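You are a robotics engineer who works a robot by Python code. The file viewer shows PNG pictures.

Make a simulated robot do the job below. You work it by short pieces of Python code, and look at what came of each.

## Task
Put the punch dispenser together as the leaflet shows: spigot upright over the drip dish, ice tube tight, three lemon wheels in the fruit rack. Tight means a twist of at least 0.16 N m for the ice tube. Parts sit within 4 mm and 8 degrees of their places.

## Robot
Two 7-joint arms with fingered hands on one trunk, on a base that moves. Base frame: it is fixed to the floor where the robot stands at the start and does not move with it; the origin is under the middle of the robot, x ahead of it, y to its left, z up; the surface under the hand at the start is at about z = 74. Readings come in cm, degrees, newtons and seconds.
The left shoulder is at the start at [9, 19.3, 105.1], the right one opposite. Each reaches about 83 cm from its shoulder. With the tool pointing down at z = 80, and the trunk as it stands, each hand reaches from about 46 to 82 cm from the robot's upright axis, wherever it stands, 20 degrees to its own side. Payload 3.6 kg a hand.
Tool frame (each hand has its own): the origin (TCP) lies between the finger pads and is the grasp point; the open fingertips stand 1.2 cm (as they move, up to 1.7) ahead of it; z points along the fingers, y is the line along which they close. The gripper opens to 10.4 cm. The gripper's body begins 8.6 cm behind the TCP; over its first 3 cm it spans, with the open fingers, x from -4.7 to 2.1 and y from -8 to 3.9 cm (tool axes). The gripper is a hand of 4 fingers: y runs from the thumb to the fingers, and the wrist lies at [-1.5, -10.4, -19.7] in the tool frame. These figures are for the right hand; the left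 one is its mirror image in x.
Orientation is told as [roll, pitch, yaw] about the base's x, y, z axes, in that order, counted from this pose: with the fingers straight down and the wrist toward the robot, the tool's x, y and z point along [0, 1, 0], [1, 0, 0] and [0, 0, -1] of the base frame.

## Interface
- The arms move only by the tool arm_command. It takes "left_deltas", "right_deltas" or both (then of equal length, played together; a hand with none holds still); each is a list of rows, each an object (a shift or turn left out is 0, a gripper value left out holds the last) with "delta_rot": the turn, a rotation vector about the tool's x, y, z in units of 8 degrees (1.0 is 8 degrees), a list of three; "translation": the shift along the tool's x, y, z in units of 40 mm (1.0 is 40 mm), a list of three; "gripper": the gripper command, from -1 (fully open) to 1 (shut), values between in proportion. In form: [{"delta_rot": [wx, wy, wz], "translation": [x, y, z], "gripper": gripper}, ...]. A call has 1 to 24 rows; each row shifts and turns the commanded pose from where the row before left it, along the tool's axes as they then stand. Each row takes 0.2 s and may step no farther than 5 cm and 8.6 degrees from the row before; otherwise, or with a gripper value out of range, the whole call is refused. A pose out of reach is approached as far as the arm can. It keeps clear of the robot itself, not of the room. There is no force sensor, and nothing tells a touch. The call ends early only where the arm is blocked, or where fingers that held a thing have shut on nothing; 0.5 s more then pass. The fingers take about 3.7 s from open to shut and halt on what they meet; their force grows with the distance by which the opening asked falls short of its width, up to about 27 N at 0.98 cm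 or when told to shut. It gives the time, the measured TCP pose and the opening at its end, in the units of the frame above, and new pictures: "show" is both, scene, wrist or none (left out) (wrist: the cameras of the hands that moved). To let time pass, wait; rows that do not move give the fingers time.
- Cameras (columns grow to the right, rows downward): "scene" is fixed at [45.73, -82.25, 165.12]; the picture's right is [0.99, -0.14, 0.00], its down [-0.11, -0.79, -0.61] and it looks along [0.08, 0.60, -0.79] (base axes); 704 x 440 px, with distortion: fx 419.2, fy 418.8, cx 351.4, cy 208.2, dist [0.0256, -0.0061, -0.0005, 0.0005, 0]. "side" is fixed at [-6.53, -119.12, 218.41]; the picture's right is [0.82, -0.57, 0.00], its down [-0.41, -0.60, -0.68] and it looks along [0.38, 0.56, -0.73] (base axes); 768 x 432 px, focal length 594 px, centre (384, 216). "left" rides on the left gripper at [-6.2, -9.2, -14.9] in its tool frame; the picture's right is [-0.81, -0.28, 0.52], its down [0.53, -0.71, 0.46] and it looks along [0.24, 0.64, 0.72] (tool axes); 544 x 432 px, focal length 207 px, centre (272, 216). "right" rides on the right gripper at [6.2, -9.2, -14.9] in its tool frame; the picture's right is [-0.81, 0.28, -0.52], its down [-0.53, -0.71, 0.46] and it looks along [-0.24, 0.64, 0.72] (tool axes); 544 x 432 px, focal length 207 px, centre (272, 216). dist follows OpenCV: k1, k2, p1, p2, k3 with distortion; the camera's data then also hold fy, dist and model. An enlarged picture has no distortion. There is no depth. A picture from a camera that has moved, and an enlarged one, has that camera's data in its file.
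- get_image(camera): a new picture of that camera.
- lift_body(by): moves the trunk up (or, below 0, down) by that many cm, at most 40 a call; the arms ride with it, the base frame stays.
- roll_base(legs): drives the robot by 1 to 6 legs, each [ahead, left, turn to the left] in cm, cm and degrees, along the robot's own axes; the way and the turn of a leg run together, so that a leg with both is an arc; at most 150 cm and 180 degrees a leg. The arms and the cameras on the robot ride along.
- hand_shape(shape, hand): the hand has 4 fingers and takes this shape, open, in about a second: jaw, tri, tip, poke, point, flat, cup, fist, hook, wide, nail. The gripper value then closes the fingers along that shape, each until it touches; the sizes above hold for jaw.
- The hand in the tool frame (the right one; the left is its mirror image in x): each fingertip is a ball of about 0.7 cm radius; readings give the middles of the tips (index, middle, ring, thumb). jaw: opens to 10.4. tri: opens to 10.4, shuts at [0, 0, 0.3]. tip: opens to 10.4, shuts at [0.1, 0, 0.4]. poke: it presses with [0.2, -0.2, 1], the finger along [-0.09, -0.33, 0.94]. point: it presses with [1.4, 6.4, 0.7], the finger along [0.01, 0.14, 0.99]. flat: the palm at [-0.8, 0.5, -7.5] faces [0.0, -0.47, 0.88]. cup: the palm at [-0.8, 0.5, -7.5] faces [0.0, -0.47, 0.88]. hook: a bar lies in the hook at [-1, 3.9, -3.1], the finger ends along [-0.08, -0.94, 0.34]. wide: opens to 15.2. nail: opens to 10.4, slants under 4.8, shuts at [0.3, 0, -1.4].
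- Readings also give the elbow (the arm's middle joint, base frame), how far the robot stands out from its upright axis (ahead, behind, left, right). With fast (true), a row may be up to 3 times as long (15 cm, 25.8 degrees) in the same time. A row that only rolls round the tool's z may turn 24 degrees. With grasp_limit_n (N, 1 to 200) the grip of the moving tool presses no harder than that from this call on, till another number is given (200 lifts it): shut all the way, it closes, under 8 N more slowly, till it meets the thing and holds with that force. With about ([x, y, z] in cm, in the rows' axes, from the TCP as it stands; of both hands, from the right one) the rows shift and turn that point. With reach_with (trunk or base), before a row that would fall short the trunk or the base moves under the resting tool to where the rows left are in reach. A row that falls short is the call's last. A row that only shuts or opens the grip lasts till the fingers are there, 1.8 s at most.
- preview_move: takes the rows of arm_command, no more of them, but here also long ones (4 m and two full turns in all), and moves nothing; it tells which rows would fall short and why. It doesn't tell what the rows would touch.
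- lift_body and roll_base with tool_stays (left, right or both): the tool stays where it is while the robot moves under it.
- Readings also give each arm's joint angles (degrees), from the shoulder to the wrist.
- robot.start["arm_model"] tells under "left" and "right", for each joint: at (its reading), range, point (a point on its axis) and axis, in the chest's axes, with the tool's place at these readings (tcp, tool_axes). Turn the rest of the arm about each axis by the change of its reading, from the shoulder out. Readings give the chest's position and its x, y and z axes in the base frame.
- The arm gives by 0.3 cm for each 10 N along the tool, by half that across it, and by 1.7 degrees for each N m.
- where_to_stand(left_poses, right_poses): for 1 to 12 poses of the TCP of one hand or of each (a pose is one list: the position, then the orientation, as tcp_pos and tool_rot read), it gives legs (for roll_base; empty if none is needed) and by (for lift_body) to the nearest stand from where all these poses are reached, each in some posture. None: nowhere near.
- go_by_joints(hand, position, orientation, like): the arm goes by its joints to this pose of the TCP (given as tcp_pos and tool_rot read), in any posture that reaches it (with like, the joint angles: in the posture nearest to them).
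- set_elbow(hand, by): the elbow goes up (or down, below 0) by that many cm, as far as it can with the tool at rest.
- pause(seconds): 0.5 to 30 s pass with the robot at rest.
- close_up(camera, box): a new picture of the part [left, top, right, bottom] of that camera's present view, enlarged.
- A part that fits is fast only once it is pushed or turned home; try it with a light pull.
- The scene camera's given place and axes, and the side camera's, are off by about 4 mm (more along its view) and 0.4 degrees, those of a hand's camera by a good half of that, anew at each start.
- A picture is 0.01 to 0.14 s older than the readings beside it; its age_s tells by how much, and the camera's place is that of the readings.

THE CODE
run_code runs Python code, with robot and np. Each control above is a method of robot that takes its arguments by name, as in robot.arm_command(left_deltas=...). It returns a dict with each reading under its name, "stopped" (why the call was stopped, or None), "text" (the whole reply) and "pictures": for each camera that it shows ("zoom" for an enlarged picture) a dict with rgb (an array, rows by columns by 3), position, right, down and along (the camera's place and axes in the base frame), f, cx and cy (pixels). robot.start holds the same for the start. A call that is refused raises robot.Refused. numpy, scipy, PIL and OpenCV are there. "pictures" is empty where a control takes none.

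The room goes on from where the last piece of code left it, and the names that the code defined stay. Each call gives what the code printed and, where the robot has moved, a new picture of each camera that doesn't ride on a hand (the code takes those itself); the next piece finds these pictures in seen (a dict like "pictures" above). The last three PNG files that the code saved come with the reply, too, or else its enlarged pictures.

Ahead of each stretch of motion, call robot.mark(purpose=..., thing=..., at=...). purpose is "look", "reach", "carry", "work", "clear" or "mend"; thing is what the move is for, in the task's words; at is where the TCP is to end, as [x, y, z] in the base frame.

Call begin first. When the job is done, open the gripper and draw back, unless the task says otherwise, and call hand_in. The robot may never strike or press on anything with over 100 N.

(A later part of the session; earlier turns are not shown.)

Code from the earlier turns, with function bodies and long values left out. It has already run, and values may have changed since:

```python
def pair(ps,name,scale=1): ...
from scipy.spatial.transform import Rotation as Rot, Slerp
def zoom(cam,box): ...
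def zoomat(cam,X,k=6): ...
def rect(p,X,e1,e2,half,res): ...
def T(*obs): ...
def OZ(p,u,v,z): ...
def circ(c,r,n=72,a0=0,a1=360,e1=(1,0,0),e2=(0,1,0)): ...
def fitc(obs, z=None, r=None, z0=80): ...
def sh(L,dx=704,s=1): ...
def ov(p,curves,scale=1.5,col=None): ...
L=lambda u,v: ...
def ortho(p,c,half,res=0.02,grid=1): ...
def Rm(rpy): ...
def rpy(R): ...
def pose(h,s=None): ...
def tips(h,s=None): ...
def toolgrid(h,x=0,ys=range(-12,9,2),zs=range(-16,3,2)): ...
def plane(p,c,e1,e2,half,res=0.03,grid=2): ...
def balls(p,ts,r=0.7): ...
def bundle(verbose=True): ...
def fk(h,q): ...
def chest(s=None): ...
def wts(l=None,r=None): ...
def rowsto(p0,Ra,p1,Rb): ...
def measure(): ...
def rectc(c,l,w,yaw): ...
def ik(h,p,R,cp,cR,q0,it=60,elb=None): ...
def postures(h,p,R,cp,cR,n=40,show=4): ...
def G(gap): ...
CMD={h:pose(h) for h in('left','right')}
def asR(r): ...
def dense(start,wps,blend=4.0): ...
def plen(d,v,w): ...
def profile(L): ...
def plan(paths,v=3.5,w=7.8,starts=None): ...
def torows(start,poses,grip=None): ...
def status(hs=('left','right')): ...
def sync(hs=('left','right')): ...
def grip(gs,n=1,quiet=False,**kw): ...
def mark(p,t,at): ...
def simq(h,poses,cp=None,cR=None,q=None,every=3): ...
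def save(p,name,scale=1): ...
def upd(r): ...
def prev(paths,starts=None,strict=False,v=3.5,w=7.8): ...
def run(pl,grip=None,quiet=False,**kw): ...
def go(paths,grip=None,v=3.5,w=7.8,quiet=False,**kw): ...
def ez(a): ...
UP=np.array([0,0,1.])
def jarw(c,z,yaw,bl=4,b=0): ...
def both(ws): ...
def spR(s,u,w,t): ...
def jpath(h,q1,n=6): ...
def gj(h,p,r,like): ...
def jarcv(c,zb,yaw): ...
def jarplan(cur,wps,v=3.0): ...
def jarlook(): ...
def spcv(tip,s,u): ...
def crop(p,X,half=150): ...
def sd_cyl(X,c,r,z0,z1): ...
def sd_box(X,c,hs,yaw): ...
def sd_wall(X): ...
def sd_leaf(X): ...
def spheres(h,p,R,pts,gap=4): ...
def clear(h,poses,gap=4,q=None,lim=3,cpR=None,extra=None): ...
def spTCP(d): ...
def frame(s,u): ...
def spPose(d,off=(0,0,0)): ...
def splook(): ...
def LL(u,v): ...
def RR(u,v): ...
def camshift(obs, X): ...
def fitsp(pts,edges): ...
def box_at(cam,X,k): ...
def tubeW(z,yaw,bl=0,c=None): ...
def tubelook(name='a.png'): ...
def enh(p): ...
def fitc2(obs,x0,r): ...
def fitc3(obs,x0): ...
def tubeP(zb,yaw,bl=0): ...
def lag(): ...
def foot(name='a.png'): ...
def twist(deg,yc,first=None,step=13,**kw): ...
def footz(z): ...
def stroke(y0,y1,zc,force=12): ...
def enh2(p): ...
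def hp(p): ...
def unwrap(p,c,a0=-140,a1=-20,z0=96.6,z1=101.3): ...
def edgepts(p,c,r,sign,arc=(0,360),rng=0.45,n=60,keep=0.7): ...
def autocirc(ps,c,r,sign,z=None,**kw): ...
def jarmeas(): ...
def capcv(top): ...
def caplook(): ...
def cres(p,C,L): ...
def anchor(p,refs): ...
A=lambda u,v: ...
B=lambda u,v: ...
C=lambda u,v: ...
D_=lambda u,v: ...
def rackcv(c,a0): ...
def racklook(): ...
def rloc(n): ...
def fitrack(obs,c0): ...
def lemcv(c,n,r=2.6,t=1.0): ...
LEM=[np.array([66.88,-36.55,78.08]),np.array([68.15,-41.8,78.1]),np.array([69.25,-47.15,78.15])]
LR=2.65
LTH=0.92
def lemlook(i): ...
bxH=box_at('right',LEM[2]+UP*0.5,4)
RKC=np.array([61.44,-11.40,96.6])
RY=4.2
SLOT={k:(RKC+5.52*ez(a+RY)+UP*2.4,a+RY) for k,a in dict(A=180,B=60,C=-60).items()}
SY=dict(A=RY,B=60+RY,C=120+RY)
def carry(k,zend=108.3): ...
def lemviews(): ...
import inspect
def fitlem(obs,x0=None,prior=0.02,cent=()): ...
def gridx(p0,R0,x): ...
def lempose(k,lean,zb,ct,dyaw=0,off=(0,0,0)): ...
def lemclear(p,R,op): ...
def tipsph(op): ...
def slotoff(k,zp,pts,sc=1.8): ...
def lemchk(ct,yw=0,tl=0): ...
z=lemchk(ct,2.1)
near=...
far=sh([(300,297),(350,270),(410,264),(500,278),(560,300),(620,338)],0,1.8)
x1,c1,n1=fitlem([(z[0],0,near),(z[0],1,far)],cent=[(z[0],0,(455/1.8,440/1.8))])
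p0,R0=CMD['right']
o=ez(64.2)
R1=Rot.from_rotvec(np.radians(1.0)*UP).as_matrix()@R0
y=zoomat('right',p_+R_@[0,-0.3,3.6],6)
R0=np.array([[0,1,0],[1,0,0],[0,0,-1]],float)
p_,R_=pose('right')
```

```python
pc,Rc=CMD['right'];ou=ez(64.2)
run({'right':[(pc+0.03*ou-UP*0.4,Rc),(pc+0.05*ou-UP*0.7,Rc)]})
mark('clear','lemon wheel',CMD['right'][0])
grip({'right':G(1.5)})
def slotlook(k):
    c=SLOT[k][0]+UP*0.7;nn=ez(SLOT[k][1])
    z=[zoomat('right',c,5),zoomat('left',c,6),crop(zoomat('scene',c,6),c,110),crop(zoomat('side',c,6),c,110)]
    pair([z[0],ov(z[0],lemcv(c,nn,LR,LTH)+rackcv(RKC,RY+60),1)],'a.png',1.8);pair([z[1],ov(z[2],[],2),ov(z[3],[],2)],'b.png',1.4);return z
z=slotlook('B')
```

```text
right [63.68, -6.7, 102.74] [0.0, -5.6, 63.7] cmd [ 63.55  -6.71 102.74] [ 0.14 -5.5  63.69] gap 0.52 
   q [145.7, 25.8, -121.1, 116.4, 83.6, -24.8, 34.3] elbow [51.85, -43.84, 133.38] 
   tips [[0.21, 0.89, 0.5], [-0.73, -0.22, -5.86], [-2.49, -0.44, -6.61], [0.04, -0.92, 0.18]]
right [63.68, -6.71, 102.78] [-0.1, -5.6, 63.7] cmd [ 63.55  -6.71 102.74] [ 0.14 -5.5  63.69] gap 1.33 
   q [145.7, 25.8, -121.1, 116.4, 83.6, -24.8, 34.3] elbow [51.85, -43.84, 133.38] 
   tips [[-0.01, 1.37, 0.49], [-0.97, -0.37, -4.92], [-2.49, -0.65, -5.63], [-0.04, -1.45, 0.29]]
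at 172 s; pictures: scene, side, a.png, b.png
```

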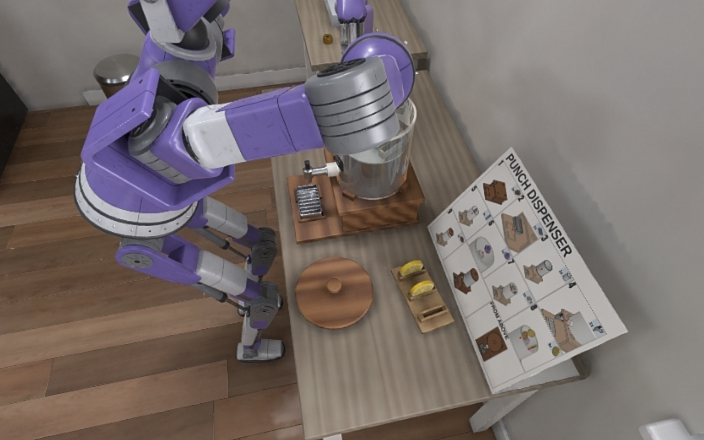

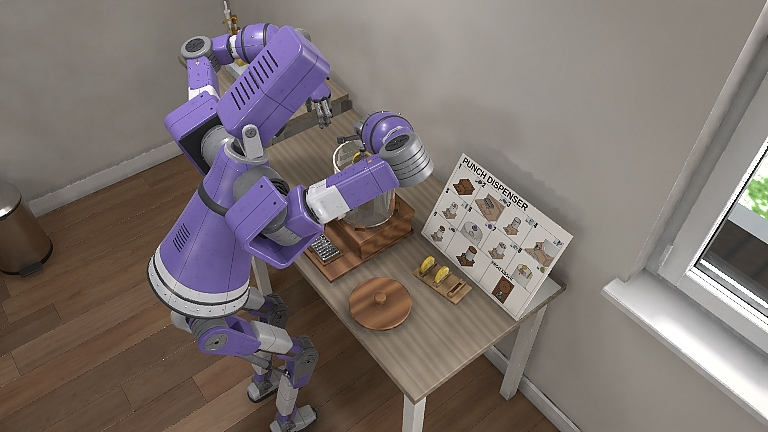

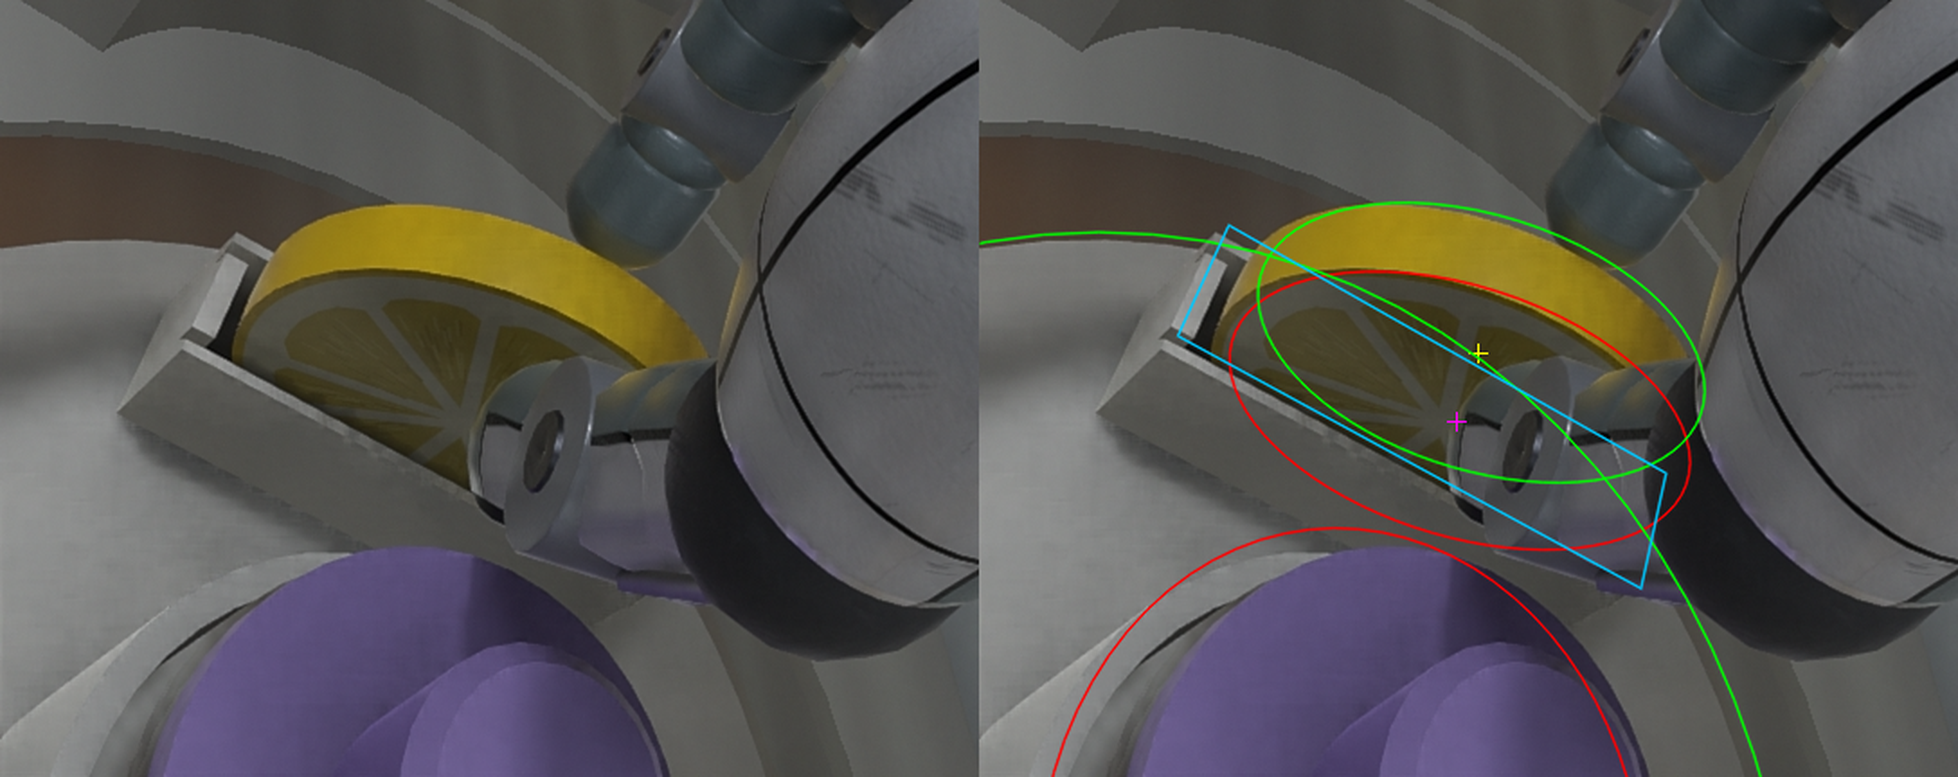

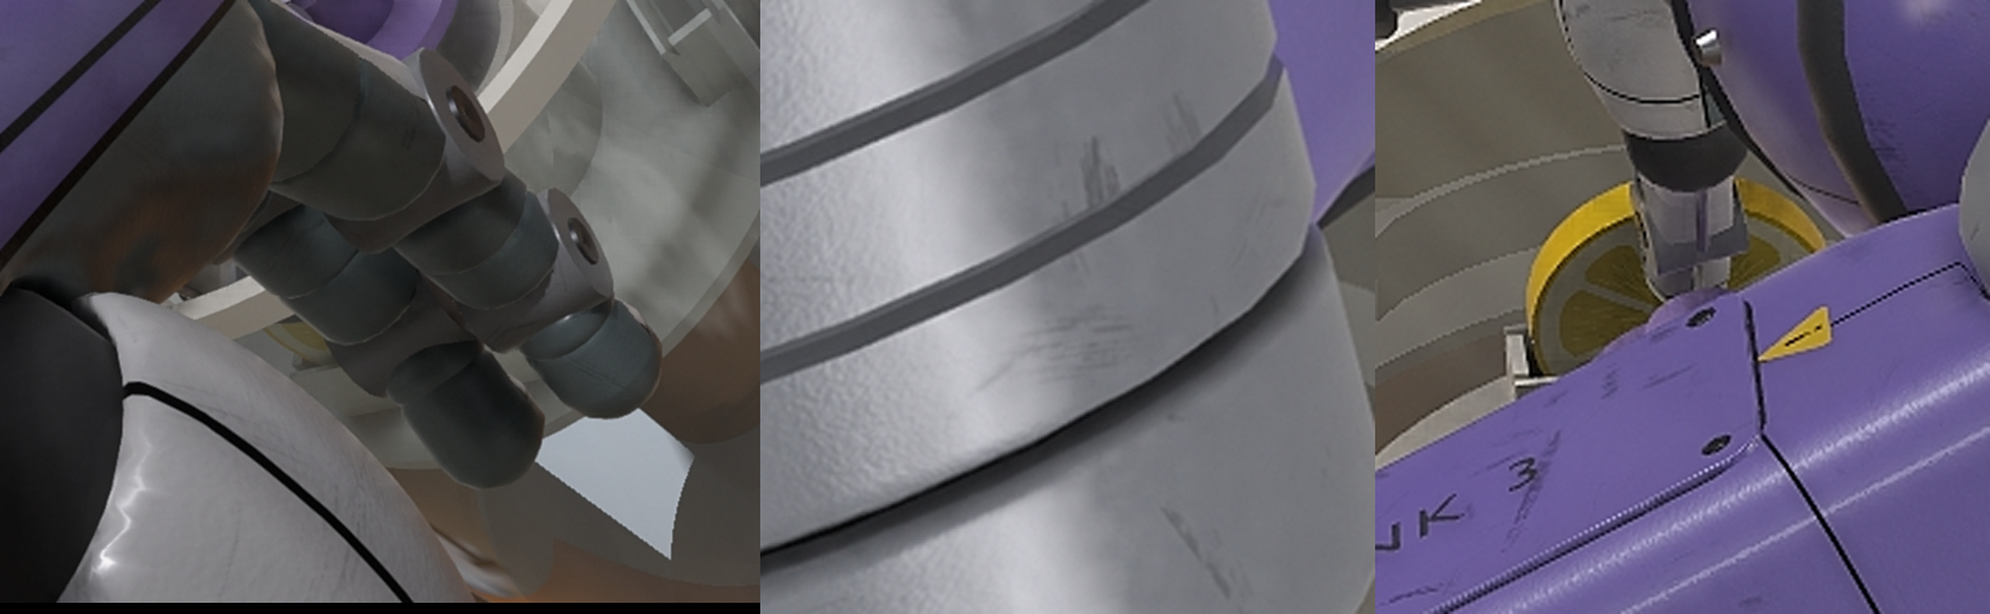

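```python
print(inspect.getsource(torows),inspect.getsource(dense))
def fetchplan(i):
    pc,Rc=CMD['right'];L=LEM[i];y0=rpy(Rc)[2]
    W=[(pc-Rc[:,2]*7.5,Rc,3),(np.array([L[0]-1,L[1]+8,110.5]),[0,0,(y0+2*102.6)/3],9),(L+UP*14,[0,0,102.6],5),(L+[-0.08,0.05,5],[0,0,102.6])]
    pl=prev({'right':W},strict=True,v=3.8,w=8.3);k0=next(j for j,(p,R) in enumerate(pl['right']) if p[2]>107.5)
    clear('right',pl['right'][k0:],3,lim=4);return pl,k0
pl,k0=fetchplan(1);print(k0,np.array([p for p,R in pl['right']]).round(1))
```

```text
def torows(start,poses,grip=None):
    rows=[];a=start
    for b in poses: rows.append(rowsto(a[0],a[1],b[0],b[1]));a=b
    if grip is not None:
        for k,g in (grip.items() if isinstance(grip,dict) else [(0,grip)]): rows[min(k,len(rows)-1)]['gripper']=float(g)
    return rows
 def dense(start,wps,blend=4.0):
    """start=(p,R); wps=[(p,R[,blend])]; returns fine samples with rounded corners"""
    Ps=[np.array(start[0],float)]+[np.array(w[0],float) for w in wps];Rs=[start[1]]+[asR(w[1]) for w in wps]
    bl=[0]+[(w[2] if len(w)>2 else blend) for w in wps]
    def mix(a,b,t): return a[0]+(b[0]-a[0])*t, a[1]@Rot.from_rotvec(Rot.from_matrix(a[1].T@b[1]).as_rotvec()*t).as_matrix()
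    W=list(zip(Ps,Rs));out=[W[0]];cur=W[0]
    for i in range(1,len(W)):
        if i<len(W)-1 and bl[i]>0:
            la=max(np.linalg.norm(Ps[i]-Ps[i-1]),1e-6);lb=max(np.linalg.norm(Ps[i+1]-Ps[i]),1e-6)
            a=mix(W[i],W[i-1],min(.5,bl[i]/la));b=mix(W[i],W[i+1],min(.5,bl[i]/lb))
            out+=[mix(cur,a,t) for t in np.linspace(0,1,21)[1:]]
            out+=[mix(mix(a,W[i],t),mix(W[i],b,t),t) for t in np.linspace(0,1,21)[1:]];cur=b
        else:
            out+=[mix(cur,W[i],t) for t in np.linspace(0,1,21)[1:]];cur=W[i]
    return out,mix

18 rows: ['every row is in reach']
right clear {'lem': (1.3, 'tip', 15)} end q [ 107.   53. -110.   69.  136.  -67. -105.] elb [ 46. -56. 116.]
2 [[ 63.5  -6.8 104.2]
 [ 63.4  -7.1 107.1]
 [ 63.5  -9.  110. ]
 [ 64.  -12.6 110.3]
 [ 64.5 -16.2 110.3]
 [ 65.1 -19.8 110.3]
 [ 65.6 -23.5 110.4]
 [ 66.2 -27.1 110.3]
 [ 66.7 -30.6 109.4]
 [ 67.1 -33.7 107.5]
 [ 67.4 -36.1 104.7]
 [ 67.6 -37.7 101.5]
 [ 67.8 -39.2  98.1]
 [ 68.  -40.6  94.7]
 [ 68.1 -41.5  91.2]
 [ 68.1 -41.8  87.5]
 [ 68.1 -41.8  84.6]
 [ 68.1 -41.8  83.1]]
at 172 s; pictures: scene, side
```

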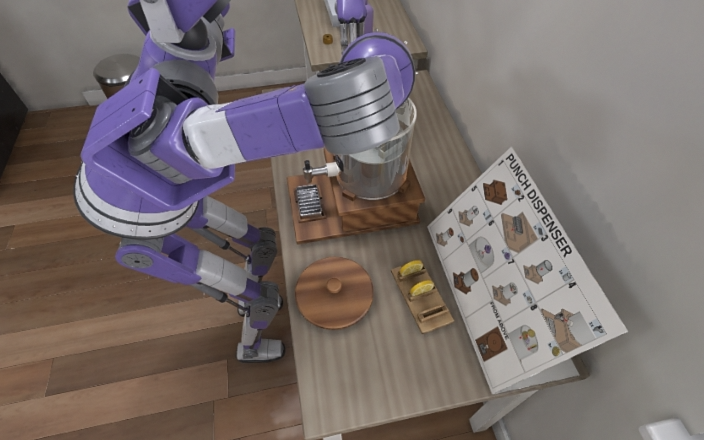

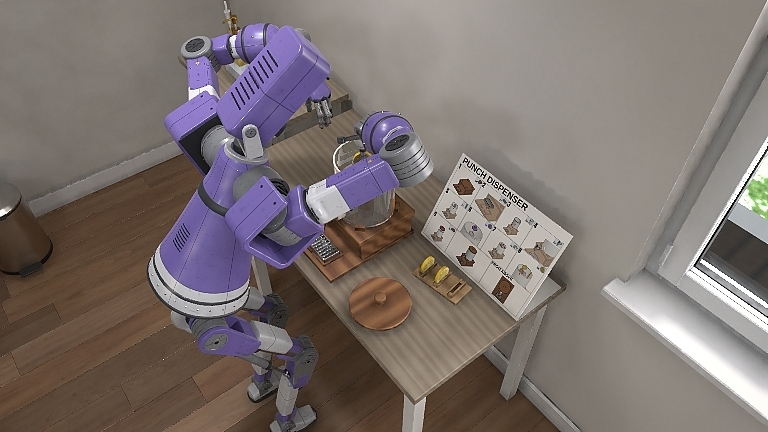

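```python
mark('reach','lemon wheel',LEM[1]+[-0.08,0.05,2.05]);run(pl,{'right':{k0+1:G(3.0)}});z=lemlook(1)
save(zoomat('scene',RKC+UP*3,6)['rgb'],'b.png',1.5)
```

```text
right [67.96, -41.87, 83.29] [0.1, 0.0, 102.6] cmd [ 68.07 -41.75  83.1 ] [  0.    0.  102.6] gap 3.25 
   q [105.8, 53.3, -107.9, 68.6, 134.5, -68.1, -104.3] elbow [46.16, -55.71, 115.52] 
   tips [[-0.01, 2.27, 0.45], [-0.97, -0.34, -4.7], [-2.49, -0.65, -5.63], [0.01, -2.3, 0.31]]
at 176 s; pictures: scene, side, a.png, b.png
```

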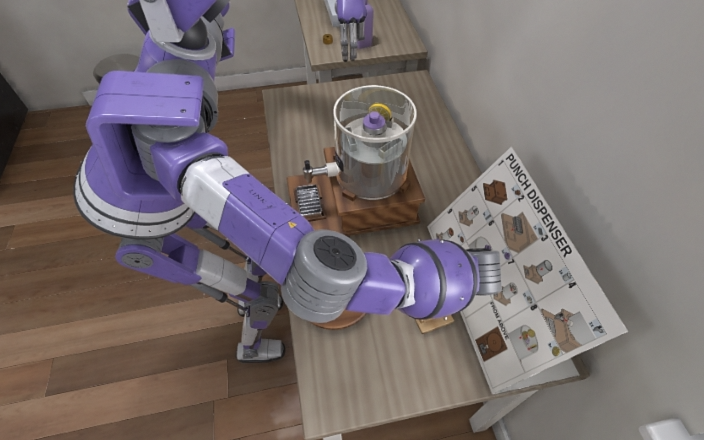

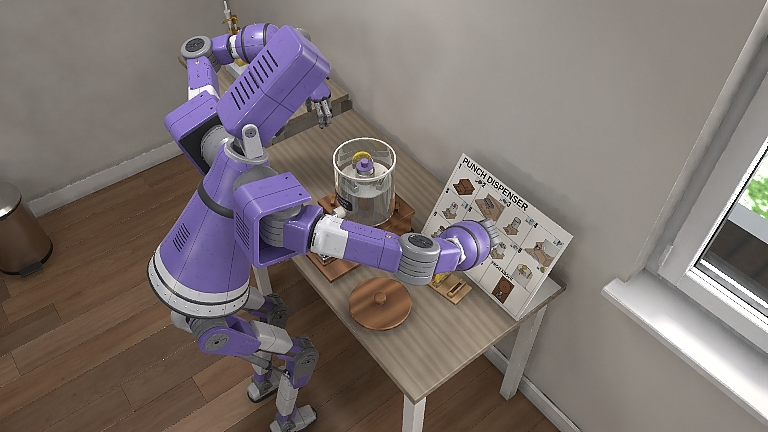

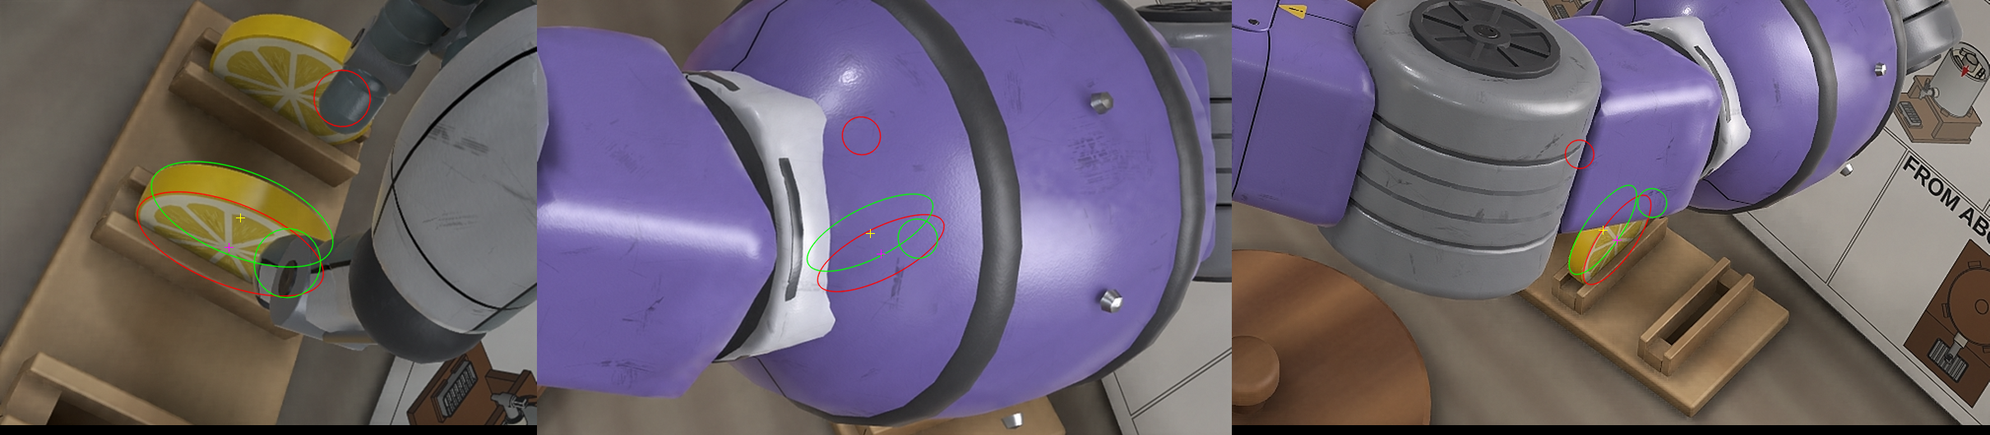

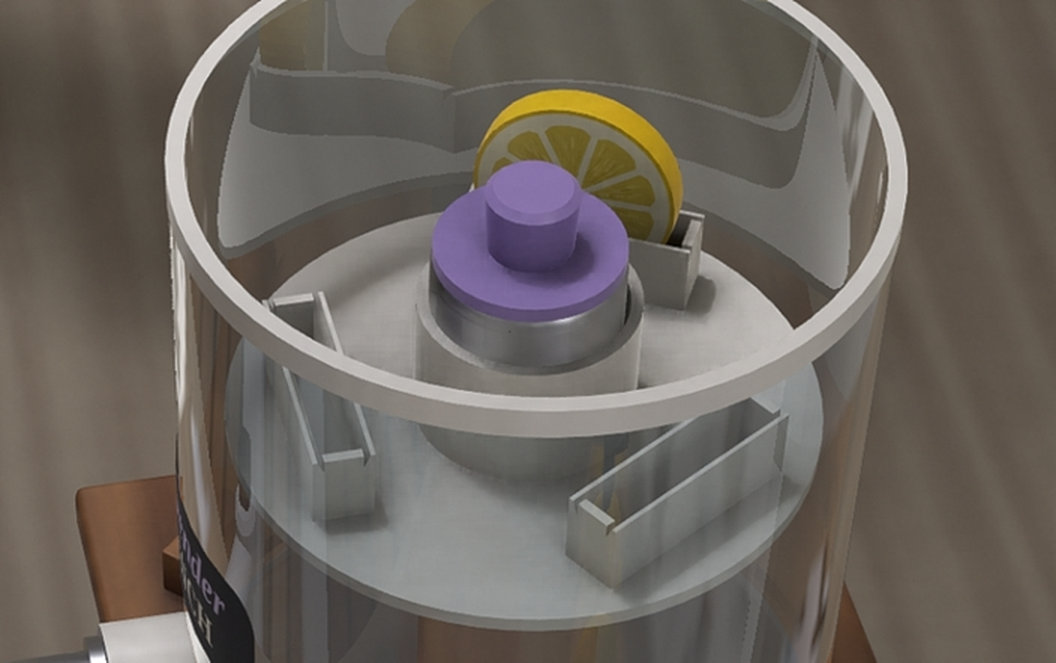

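```python
go({'right':[(LEM[1]+[-0.05,0.05,2.05],[0,0,102.6])]},v=1.6)
grip({'right':1},grasp_limit_n=6)
p_,R_=pose('right');zz=zoom('right',bxH)
pair([zz,ov(zz,lemcv(p_+R_@[0,-0.3,2.1],R_[:,1],LR,LTH),1)],'a.png',1.8)
for k in 'CA':
  for lean in(3,5,7):
    for zb in(98.2,97.9):
        p,R=lempose(k,lean,zb,[0,-0.25,2.1]);print(k,lean,zb,p,lemclear(p,R,0),lemclear(p,R,0.45))
```

```text
4 rows: ['every row is in reach']
right [68.25, -41.66, 80.21] [0.0, 0.0, 102.6] cmd [ 68.1  -41.75  80.15] [  0.    0.  102.6] gap 3.25 
   q [101.4, 51.0, -106.7, 64.6, 134.7, -66.7, -107.2] elbow [46.82, -54.76, 113.49] 
   tips [[-0.01, 2.27, 0.45], [-0.97, -0.34, -4.7], [-2.49, -0.65, -5.63], [0.01, -2.3, 0.31]]
right [68.24, -41.66, 80.2] [0.0, 0.0, 102.6] cmd [ 68.1  -41.75  80.15] [  0.    0.  102.6] gap 0.62 
   q [101.4, 51.0, -106.7, 64.6, 134.7, -66.7, -107.1] elbow [46.82, -54.76, 113.49] 
   tips [[0.15, 0.86, 0.44], [-0.95, -0.38, -5.18], [-2.43, -0.71, -5.95], [-0.08, -0.94, 0.29]]
C 3 98.2 [ 64.27 -15.57 102.93] [(0.38, 8), (1.42, 2), (1.07, 0)] [(0.07, 7), (1.11, 2), (0.62, 0)]
C 3 97.9 [ 64.28 -15.58 102.63] [(0.19, 8), (1.32, 2), (1.08, 1)] [(-0.06, 8), (1.0, 2), (0.64, 0)]
C 5 98.2 [ 64.19 -15.45 102.91] [(0.62, 8), (1.17, 2), (0.94, 0)] [(0.28, 7), (0.87, 2), (0.49, 0)]
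C 5 97.9 [ 64.2  -15.47 102.61] [(0.44, 8), (1.08, 2), (0.92, 1)] [(0.19, 8), (0.76, 2), (0.52, 0)]
C 7 98.2 [ 64.11 -15.32 102.88] [(0.87, 8), (0.93, 2), (0.81, 0)] [(0.49, 7), (0.62, 2), (0.37, 0)]
C 7 97.9 [ 64.13 -15.35 102.58] [(0.69, 8), (0.85, 2), (0.75, 1)] [(0.43, 8), (0.53, 2), (0.4, 0)]
A 3 98.2 [ 56.41 -11.77 102.93] [(0.48, 8), (1.31, 2), (0.95, 0)] [(0.21, 7), (1.01, 2), (0.5, 0)]
A 3 97.9 [ 56.4  -11.77 102.63] [(0.31, 8), (1.21, 2), (0.96, 0)] [(0.05, 8), (0.89, 2), (0.51, 0)]
A 5 98.2 [ 56.56 -11.76 102.91] [(0.73, 8), (1.07, 2), (0.81, 0)] [(0.42, 7), (0.77, 2), (0.37, 0)]
A 5 97.9 [ 56.54 -11.76 102.61] [(0.56, 8), (0.97, 2), (0.84, 0)] [(0.3, 8), (0.65, 2), (0.39, 0)]
A 7 98.2 [ 56.71 -11.75 102.88] [(0.98, 8), (0.83, 2), (0.68, 0)] [(0.63, 7), (0.52, 2), (0.24, 0)]
A 7 97.9 [ 56.67 -11.75 102.58] [(0.81, 8), (0.74, 2), (0.69, 1)] [(0.55, 8), (0.42, 2), (0.28, 0)]
at 179 s; pictures: scene, side, a.png
```

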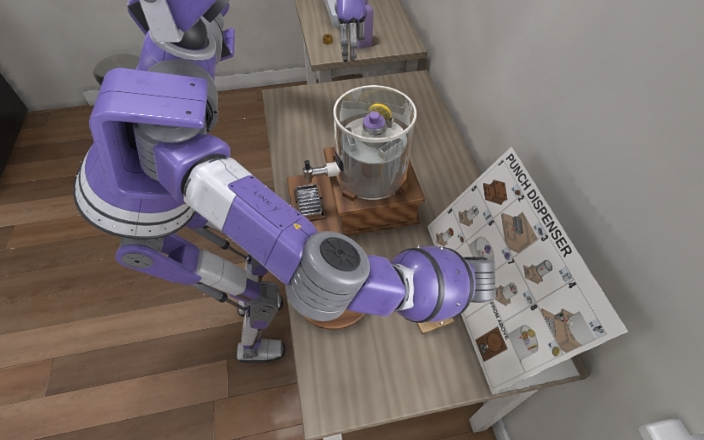

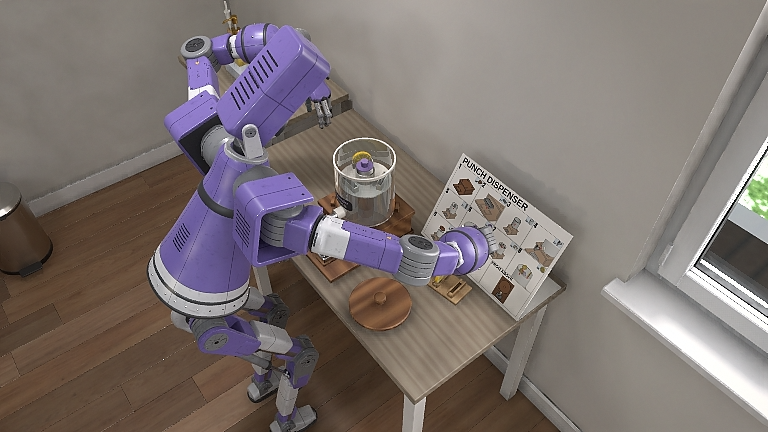

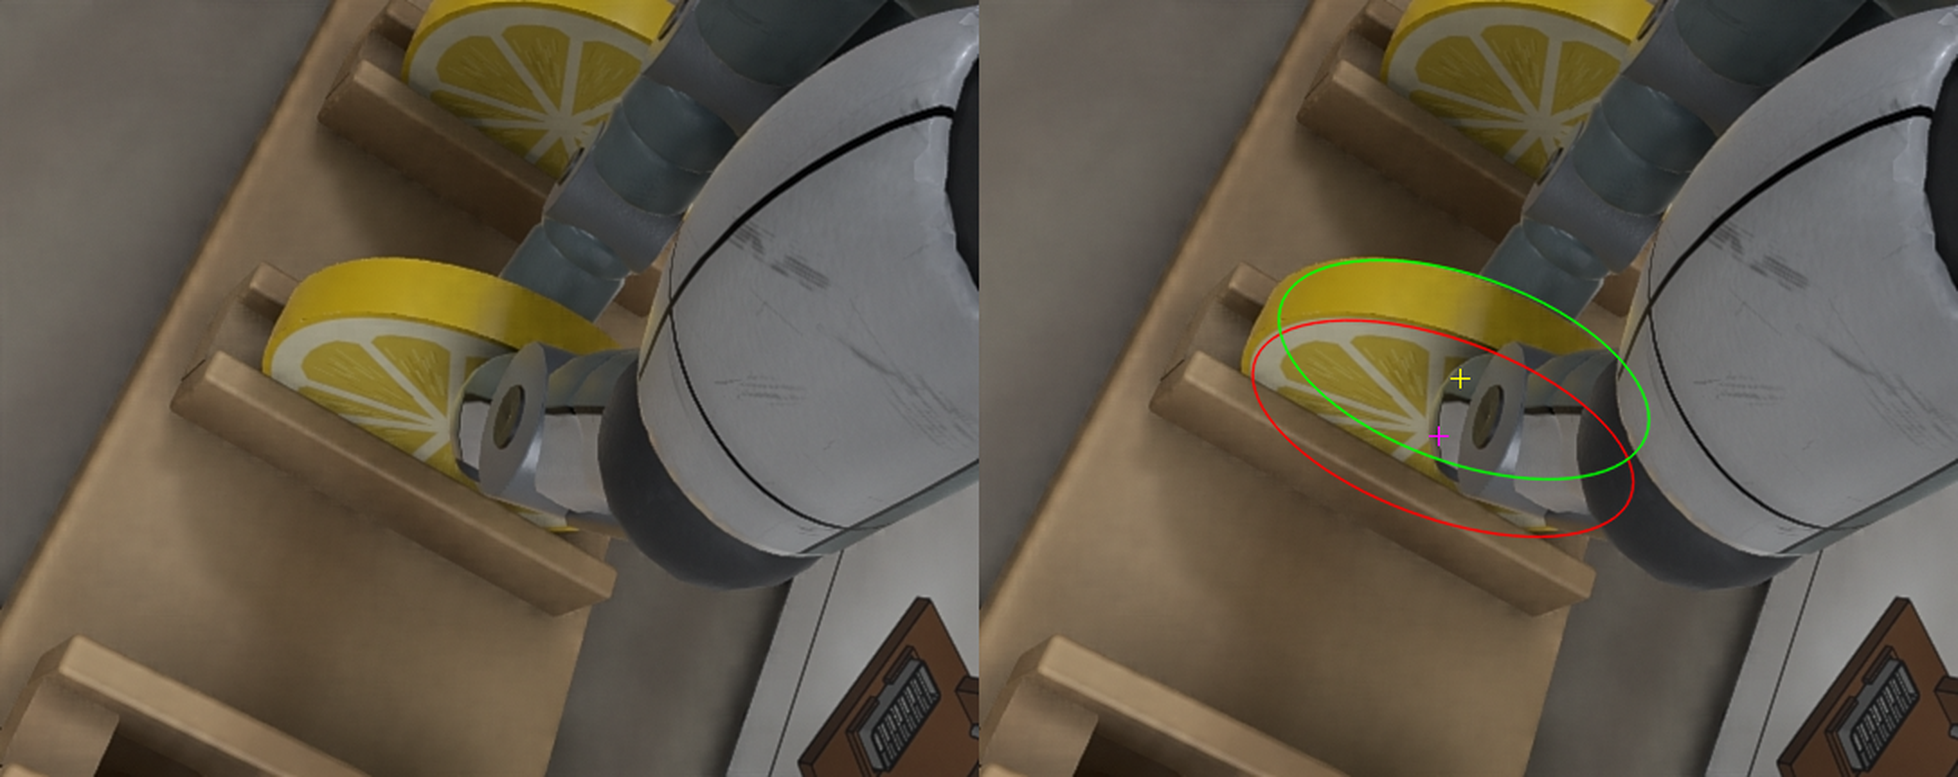

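```python
def carry2(k,ct,lean=6,zb=100.3,dry=False):
    pc,Rc=CMD['right'];pe,Re=lempose(k,lean,zb,ct);s=pe*[1,1,0];yw=SY[k]
    W=[(pc+UP*10,Rc,5),(np.array([(s[0]+2*pc[0])/3,-31,113]),[0,0,(yw*2+102.6)/3],8),(s+UP*112.7,Re,2.5),(pe,Re)]
    pl=prev({'right':W},strict=True,v=3.8,w=8.3)
    j=max(j for j,(p,R) in enumerate(pl['right']) if p[2]>110)
    clear('right',pl['right'][3:j+1],1,extra=[(0,0,2.2,2.7)],lim=4);clear('right',pl['right'],1,lim=0)
    if dry: print(np.array([p for p,R in pl['right']]).round(1));return pl
    mark('carry','lemon wheel',lempose(k,lean,98.0,ct)[0]);run(pl)
ct=[0.05,-0.25,2.15]
pl=carry2('C',ct,dry=True)
```

```text
17 rows: ['every row is in reach']
right clear {'jar': (2.9, 'held', 9)} end q [138.  30. -99.  87. 138. -81. -68.] elb [ 52. -45. 130.]
right clear {'lem': (-0.2, 'tip', 0)} end q [ 131.   29. -102.   92.  133.  -73.  -69.] elb [ 53. -45. 127.]
[[ 68.1 -41.8  81.6]
 [ 68.1 -41.8  84.5]
 [ 68.1 -41.5  88.2]
 [ 68.  -40.8  91.7]
 [ 67.8 -39.4  95.1]
 [ 67.6 -37.9  98.4]
 [ 67.4 -36.3 101.7]
 [ 67.2 -34.8 105. ]
 [ 67.  -33.  108.2]
 [ 66.6 -30.4 110.8]
 [ 66.1 -27.2 112.3]
 [ 65.5 -23.7 112.8]
 [ 64.9 -20.1 112.8]
 [ 64.3 -16.5 112.5]
 [ 64.1 -15.2 109.4]
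 [ 64.1 -15.2 106.5]
 [ 64.1 -15.2 105. ]]
at 179 s; pictures: scene, side
```

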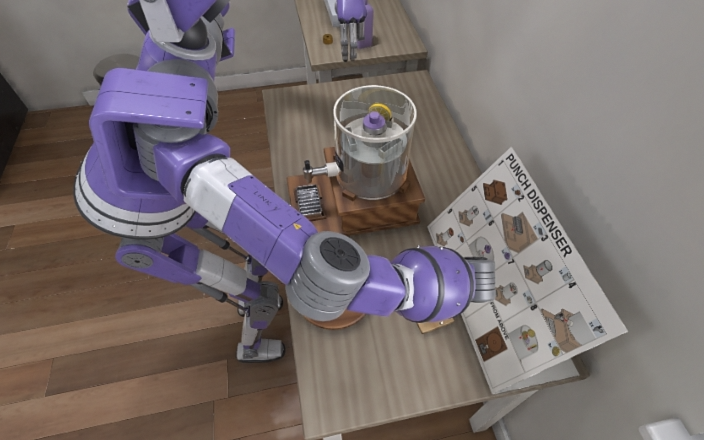

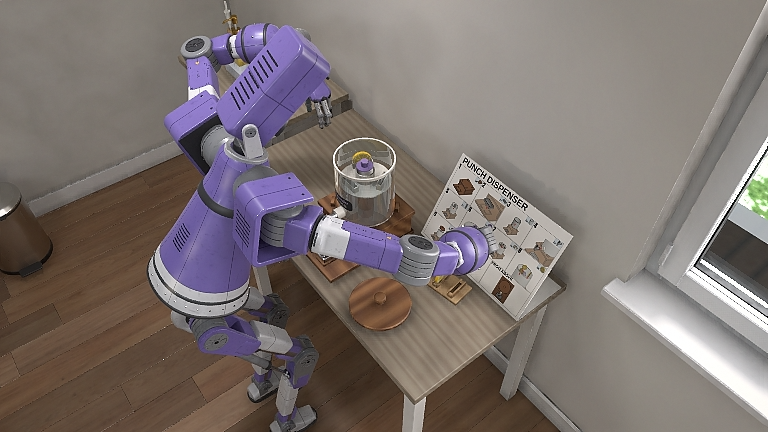

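```python
carry2('C',ct);z=lemchk(ct)
```

```text
17 rows: ['every row is in reach']
right clear {'jar': (2.9, 'held', 9)} end q [138.  30. -99.  87. 138. -81. -68.] elb [ 52. -45. 130.]
right clear {'lem': (-0.2, 'tip', 0)} end q [ 131.   29. -102.   92.  133.  -73.  -69.] elb [ 53. -45. 127.]
right [64.25, -14.99, 105.21] [0.0, 6.3, 124.2] cmd [ 64.06 -15.17 105.05] [  0.    6.  124.2] gap 0.6 
   q [131.9, 28.4, -102.5, 91.3, 133.1, -72.7, -69.1] elbow [53.47, -44.88, 127.31] 
   tips [[0.15, 0.86, 0.44], [-0.96, -0.17, -5.85], [-2.62, -0.53, -6.51], [-0.08, -0.94, 0.29]]
at 183 s; pictures: scene, side, a.png, b.png
```

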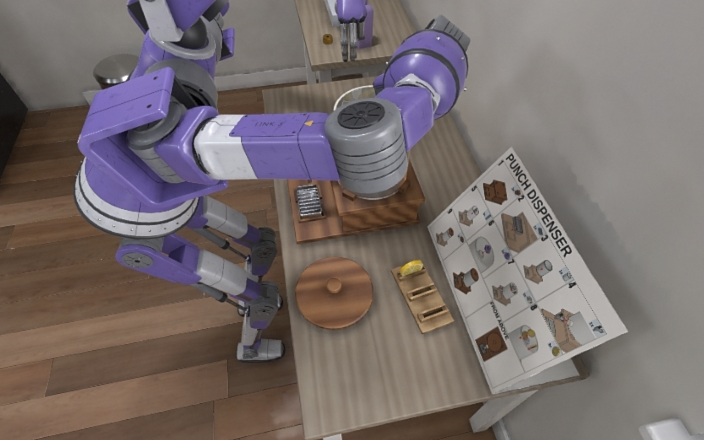

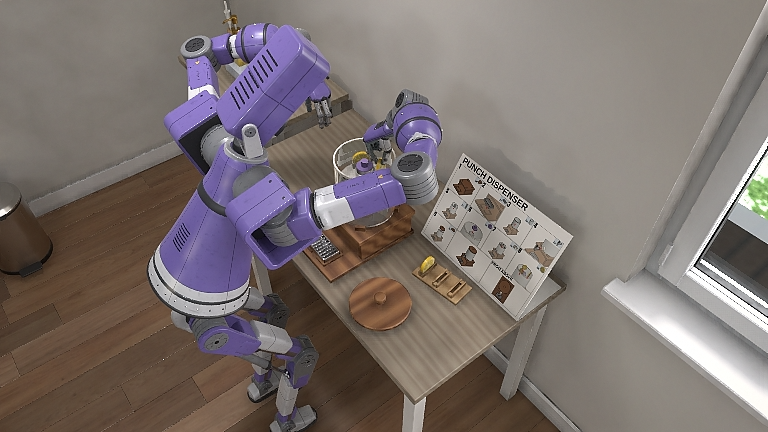

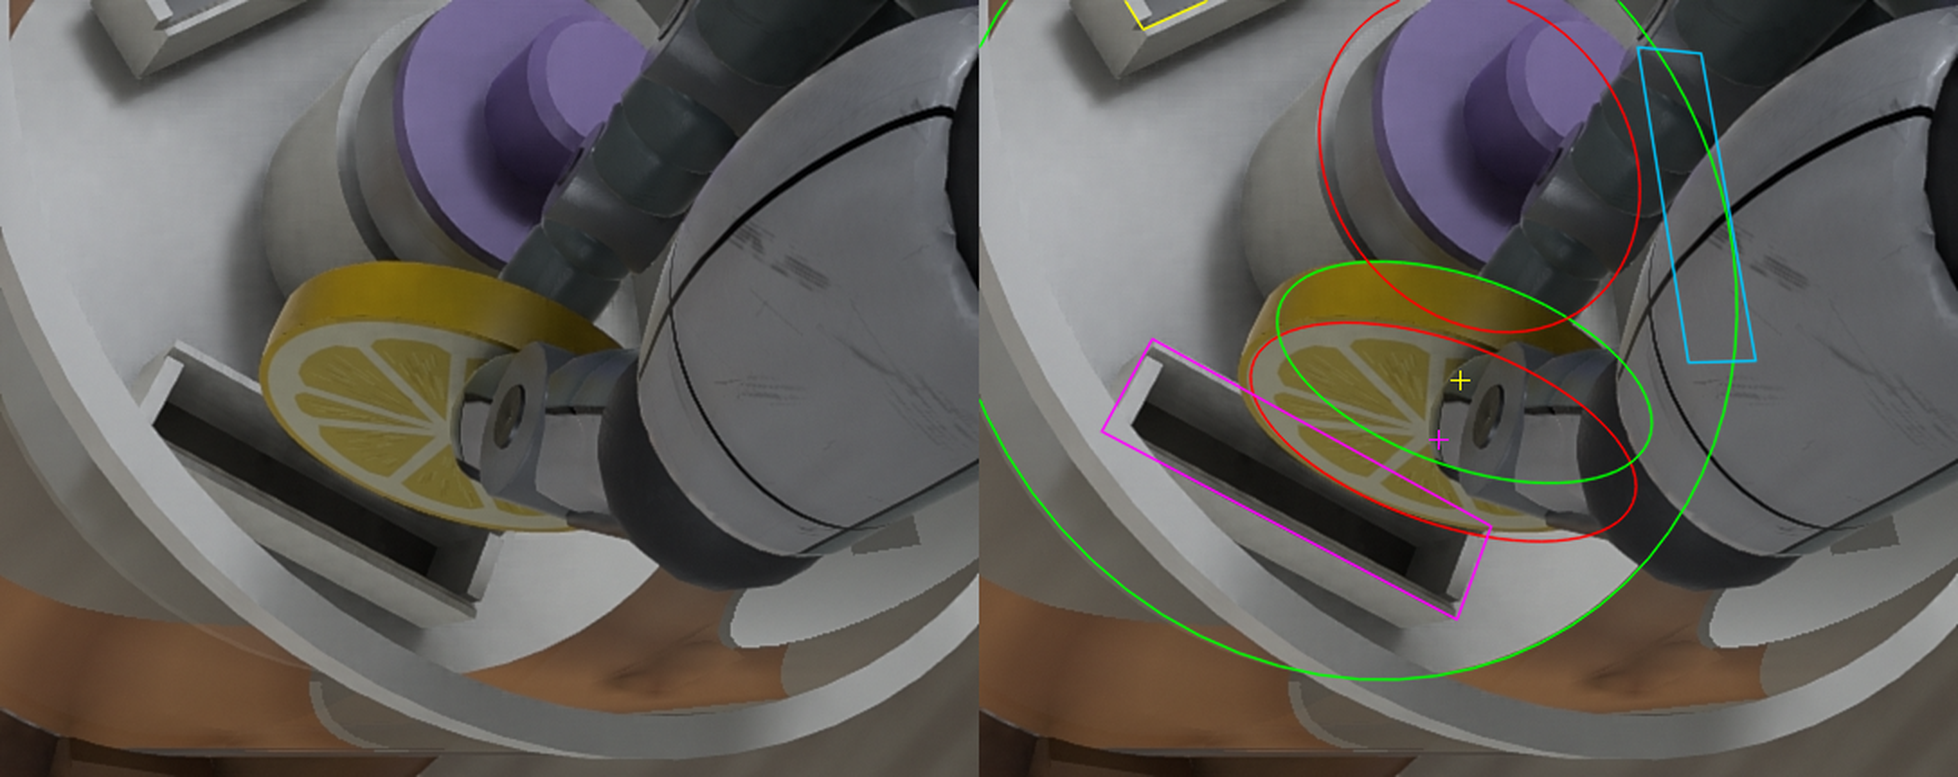

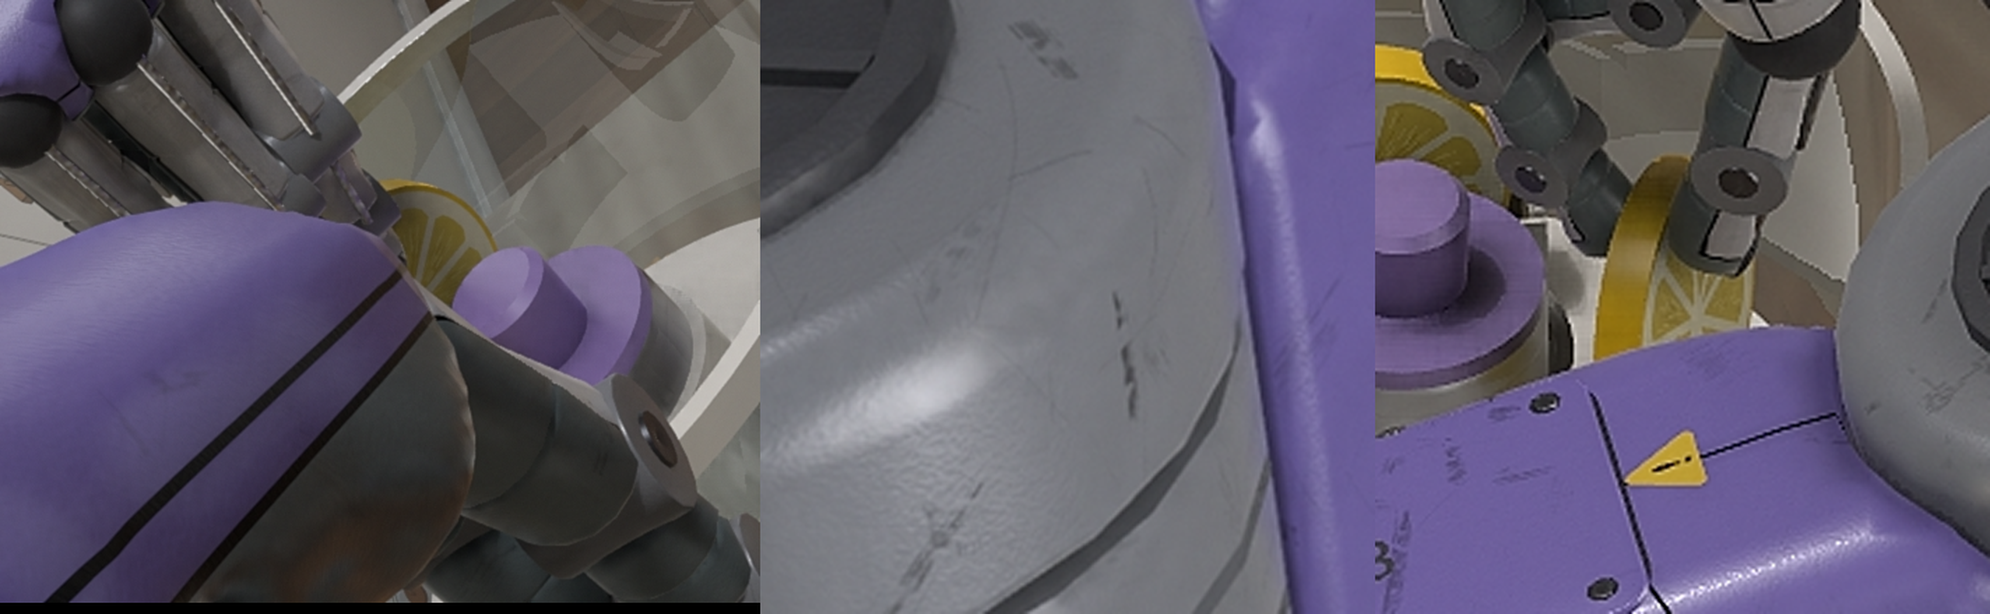

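```python
near=sh([(260,378),(280,342),(320,324),(380,319),(450,331),(505,350),(278,425),(320,462),(400,503),(480,525),(550,531)],0,1.8)
far=sh([(290,297),(340,268),(400,261),(500,277),(560,302),(610,335)],0,1.8)
x1,c1,n1=fitlem([(z[0],0,near),(z[0],1,far)],cent=[(z[0],0,(447/1.8,438/1.8))])
p_,R_=pose('right');ou=ez(SLOT['C'][1]);ta=ez(SLOT['C'][1]+90)
dn=-UP-n1*(-UP@n1);dn/=np.linalg.norm(dn);bot=c1+dn*LR;print('bottom',bot,'tilt',np.degrees(np.arcsin(n1[2])),'yaw',np.degrees(np.arctan2(n1[1],n1[0])))
for nm,(u,v) in dict(i_f=(176,341),ob=(476,614),o_mid=(160,448)).items():
    X=OZ(z[0],u/1.8,v/1.8,99.0);print(nm,X,(X-bot)@ou,(X-bot)@ta)
print((SLOT['C'][0]-bot)@ou,(SLOT['C'][0]-bot)@ta)
for nm,uv,uv2 in(('thumb dip',(508,415),(1738,182)),('idx dip',(571,167),(1527,178)),('centre',(447,438),(1692,328))):
    X=T((z[0],uv[0]/1.8,uv[1]/1.8),(z[3],(uv2[0]-1375)/2.8,uv2[1]/2.8));print(nm,R_.T@(X-p_))
```

```text
tool [ 0.14 -0.1   2.48  1.96  1.25] rms 0.015 c [ 64.34 -15.37 102.75] n [-0.59  0.8  -0.13]
bottom [ 64.54 -15.65 100.13] tilt -7.54723221033225 yaw 126.17555906577299
i_f [ 61.57 -17.06  99.  ] -0.5138382280123085 -3.2519959672537615
ob [ 67.47 -14.83  99.  ] 0.9647986103212972 2.8793979806672163
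o_mid [ 62.86 -18.    99.  ] 0.9874307327651258 -2.7116625763771465
0.2563726057166679 -0.17601165462949608
[ 64.37 -17.29 107.37] [0.07 0.07]
thumb dip [ 1.19 -2.19 -1.93]
[ 62.33 -13.99 105.99] [0.11 0.11]
idx dip [ 1.02  1.81 -0.99]
[ 64.6  -15.63 102.68] [0.09 0.09]
centre [ 0.07 -0.45  2.59]
at 183 s; pictures: none, as the robot has not moved
```

```python
pc,Rc=CMD['right'];Rz=Rot.from_rotvec(np.radians(-1.8)*UP).as_matrix();R1=Rz@Rc
dF=0.2*ou-0.13*ta-UP*2.35
print(lemclear(p_+dF,Rz@R_,0),lemclear(p_+dF,Rz@R_,0.48))
run({'right':[(pc+0.08*ou-0.1*ta-UP*0.6,R1),(pc+0.13*ou-0.13*ta-UP*1.2,R1),(pc+0.15*ou-0.13*ta-UP*1.6,R1)]})
def mouth():
    p_,R_=pose('right');y=[zoom('right',bxH),crop(zoomat('side',p_-UP*2,6),p_-UP*2,110),crop(zoomat('scene',p_-UP*2,6),p_-UP*2,110),zoomat('left',p_-UP*2,6)]
    pair([y[0],ov(y[1],[],2)],'a.png',1.8);pair([y[3],ov(y[2],[],2)],'b.png',1.8);return y
y=mouth()
```

```text
[(0.8, 8), (0.92, 2), (0.81, 0)] [(0.44, 7), (0.59, 2), (0.33, 0)]
right [64.07, -15.37, 103.43] [0.0, 6.2, 122.7] cmd [ 64.04 -15.37 103.45] [  0.    6.  122.4] gap 0.6 
   q [130.3, 29.4, -103.1, 92.7, 131.3, -70.5, -68.1] elbow [53.39, -44.88, 126.49] 
   tips [[0.15, 0.86, 0.44], [-0.96, -0.17, -5.85], [-2.62, -0.53, -6.51], [-0.08, -0.94, 0.29]]
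at 184 s; pictures: scene, side, a.png, b.png
```

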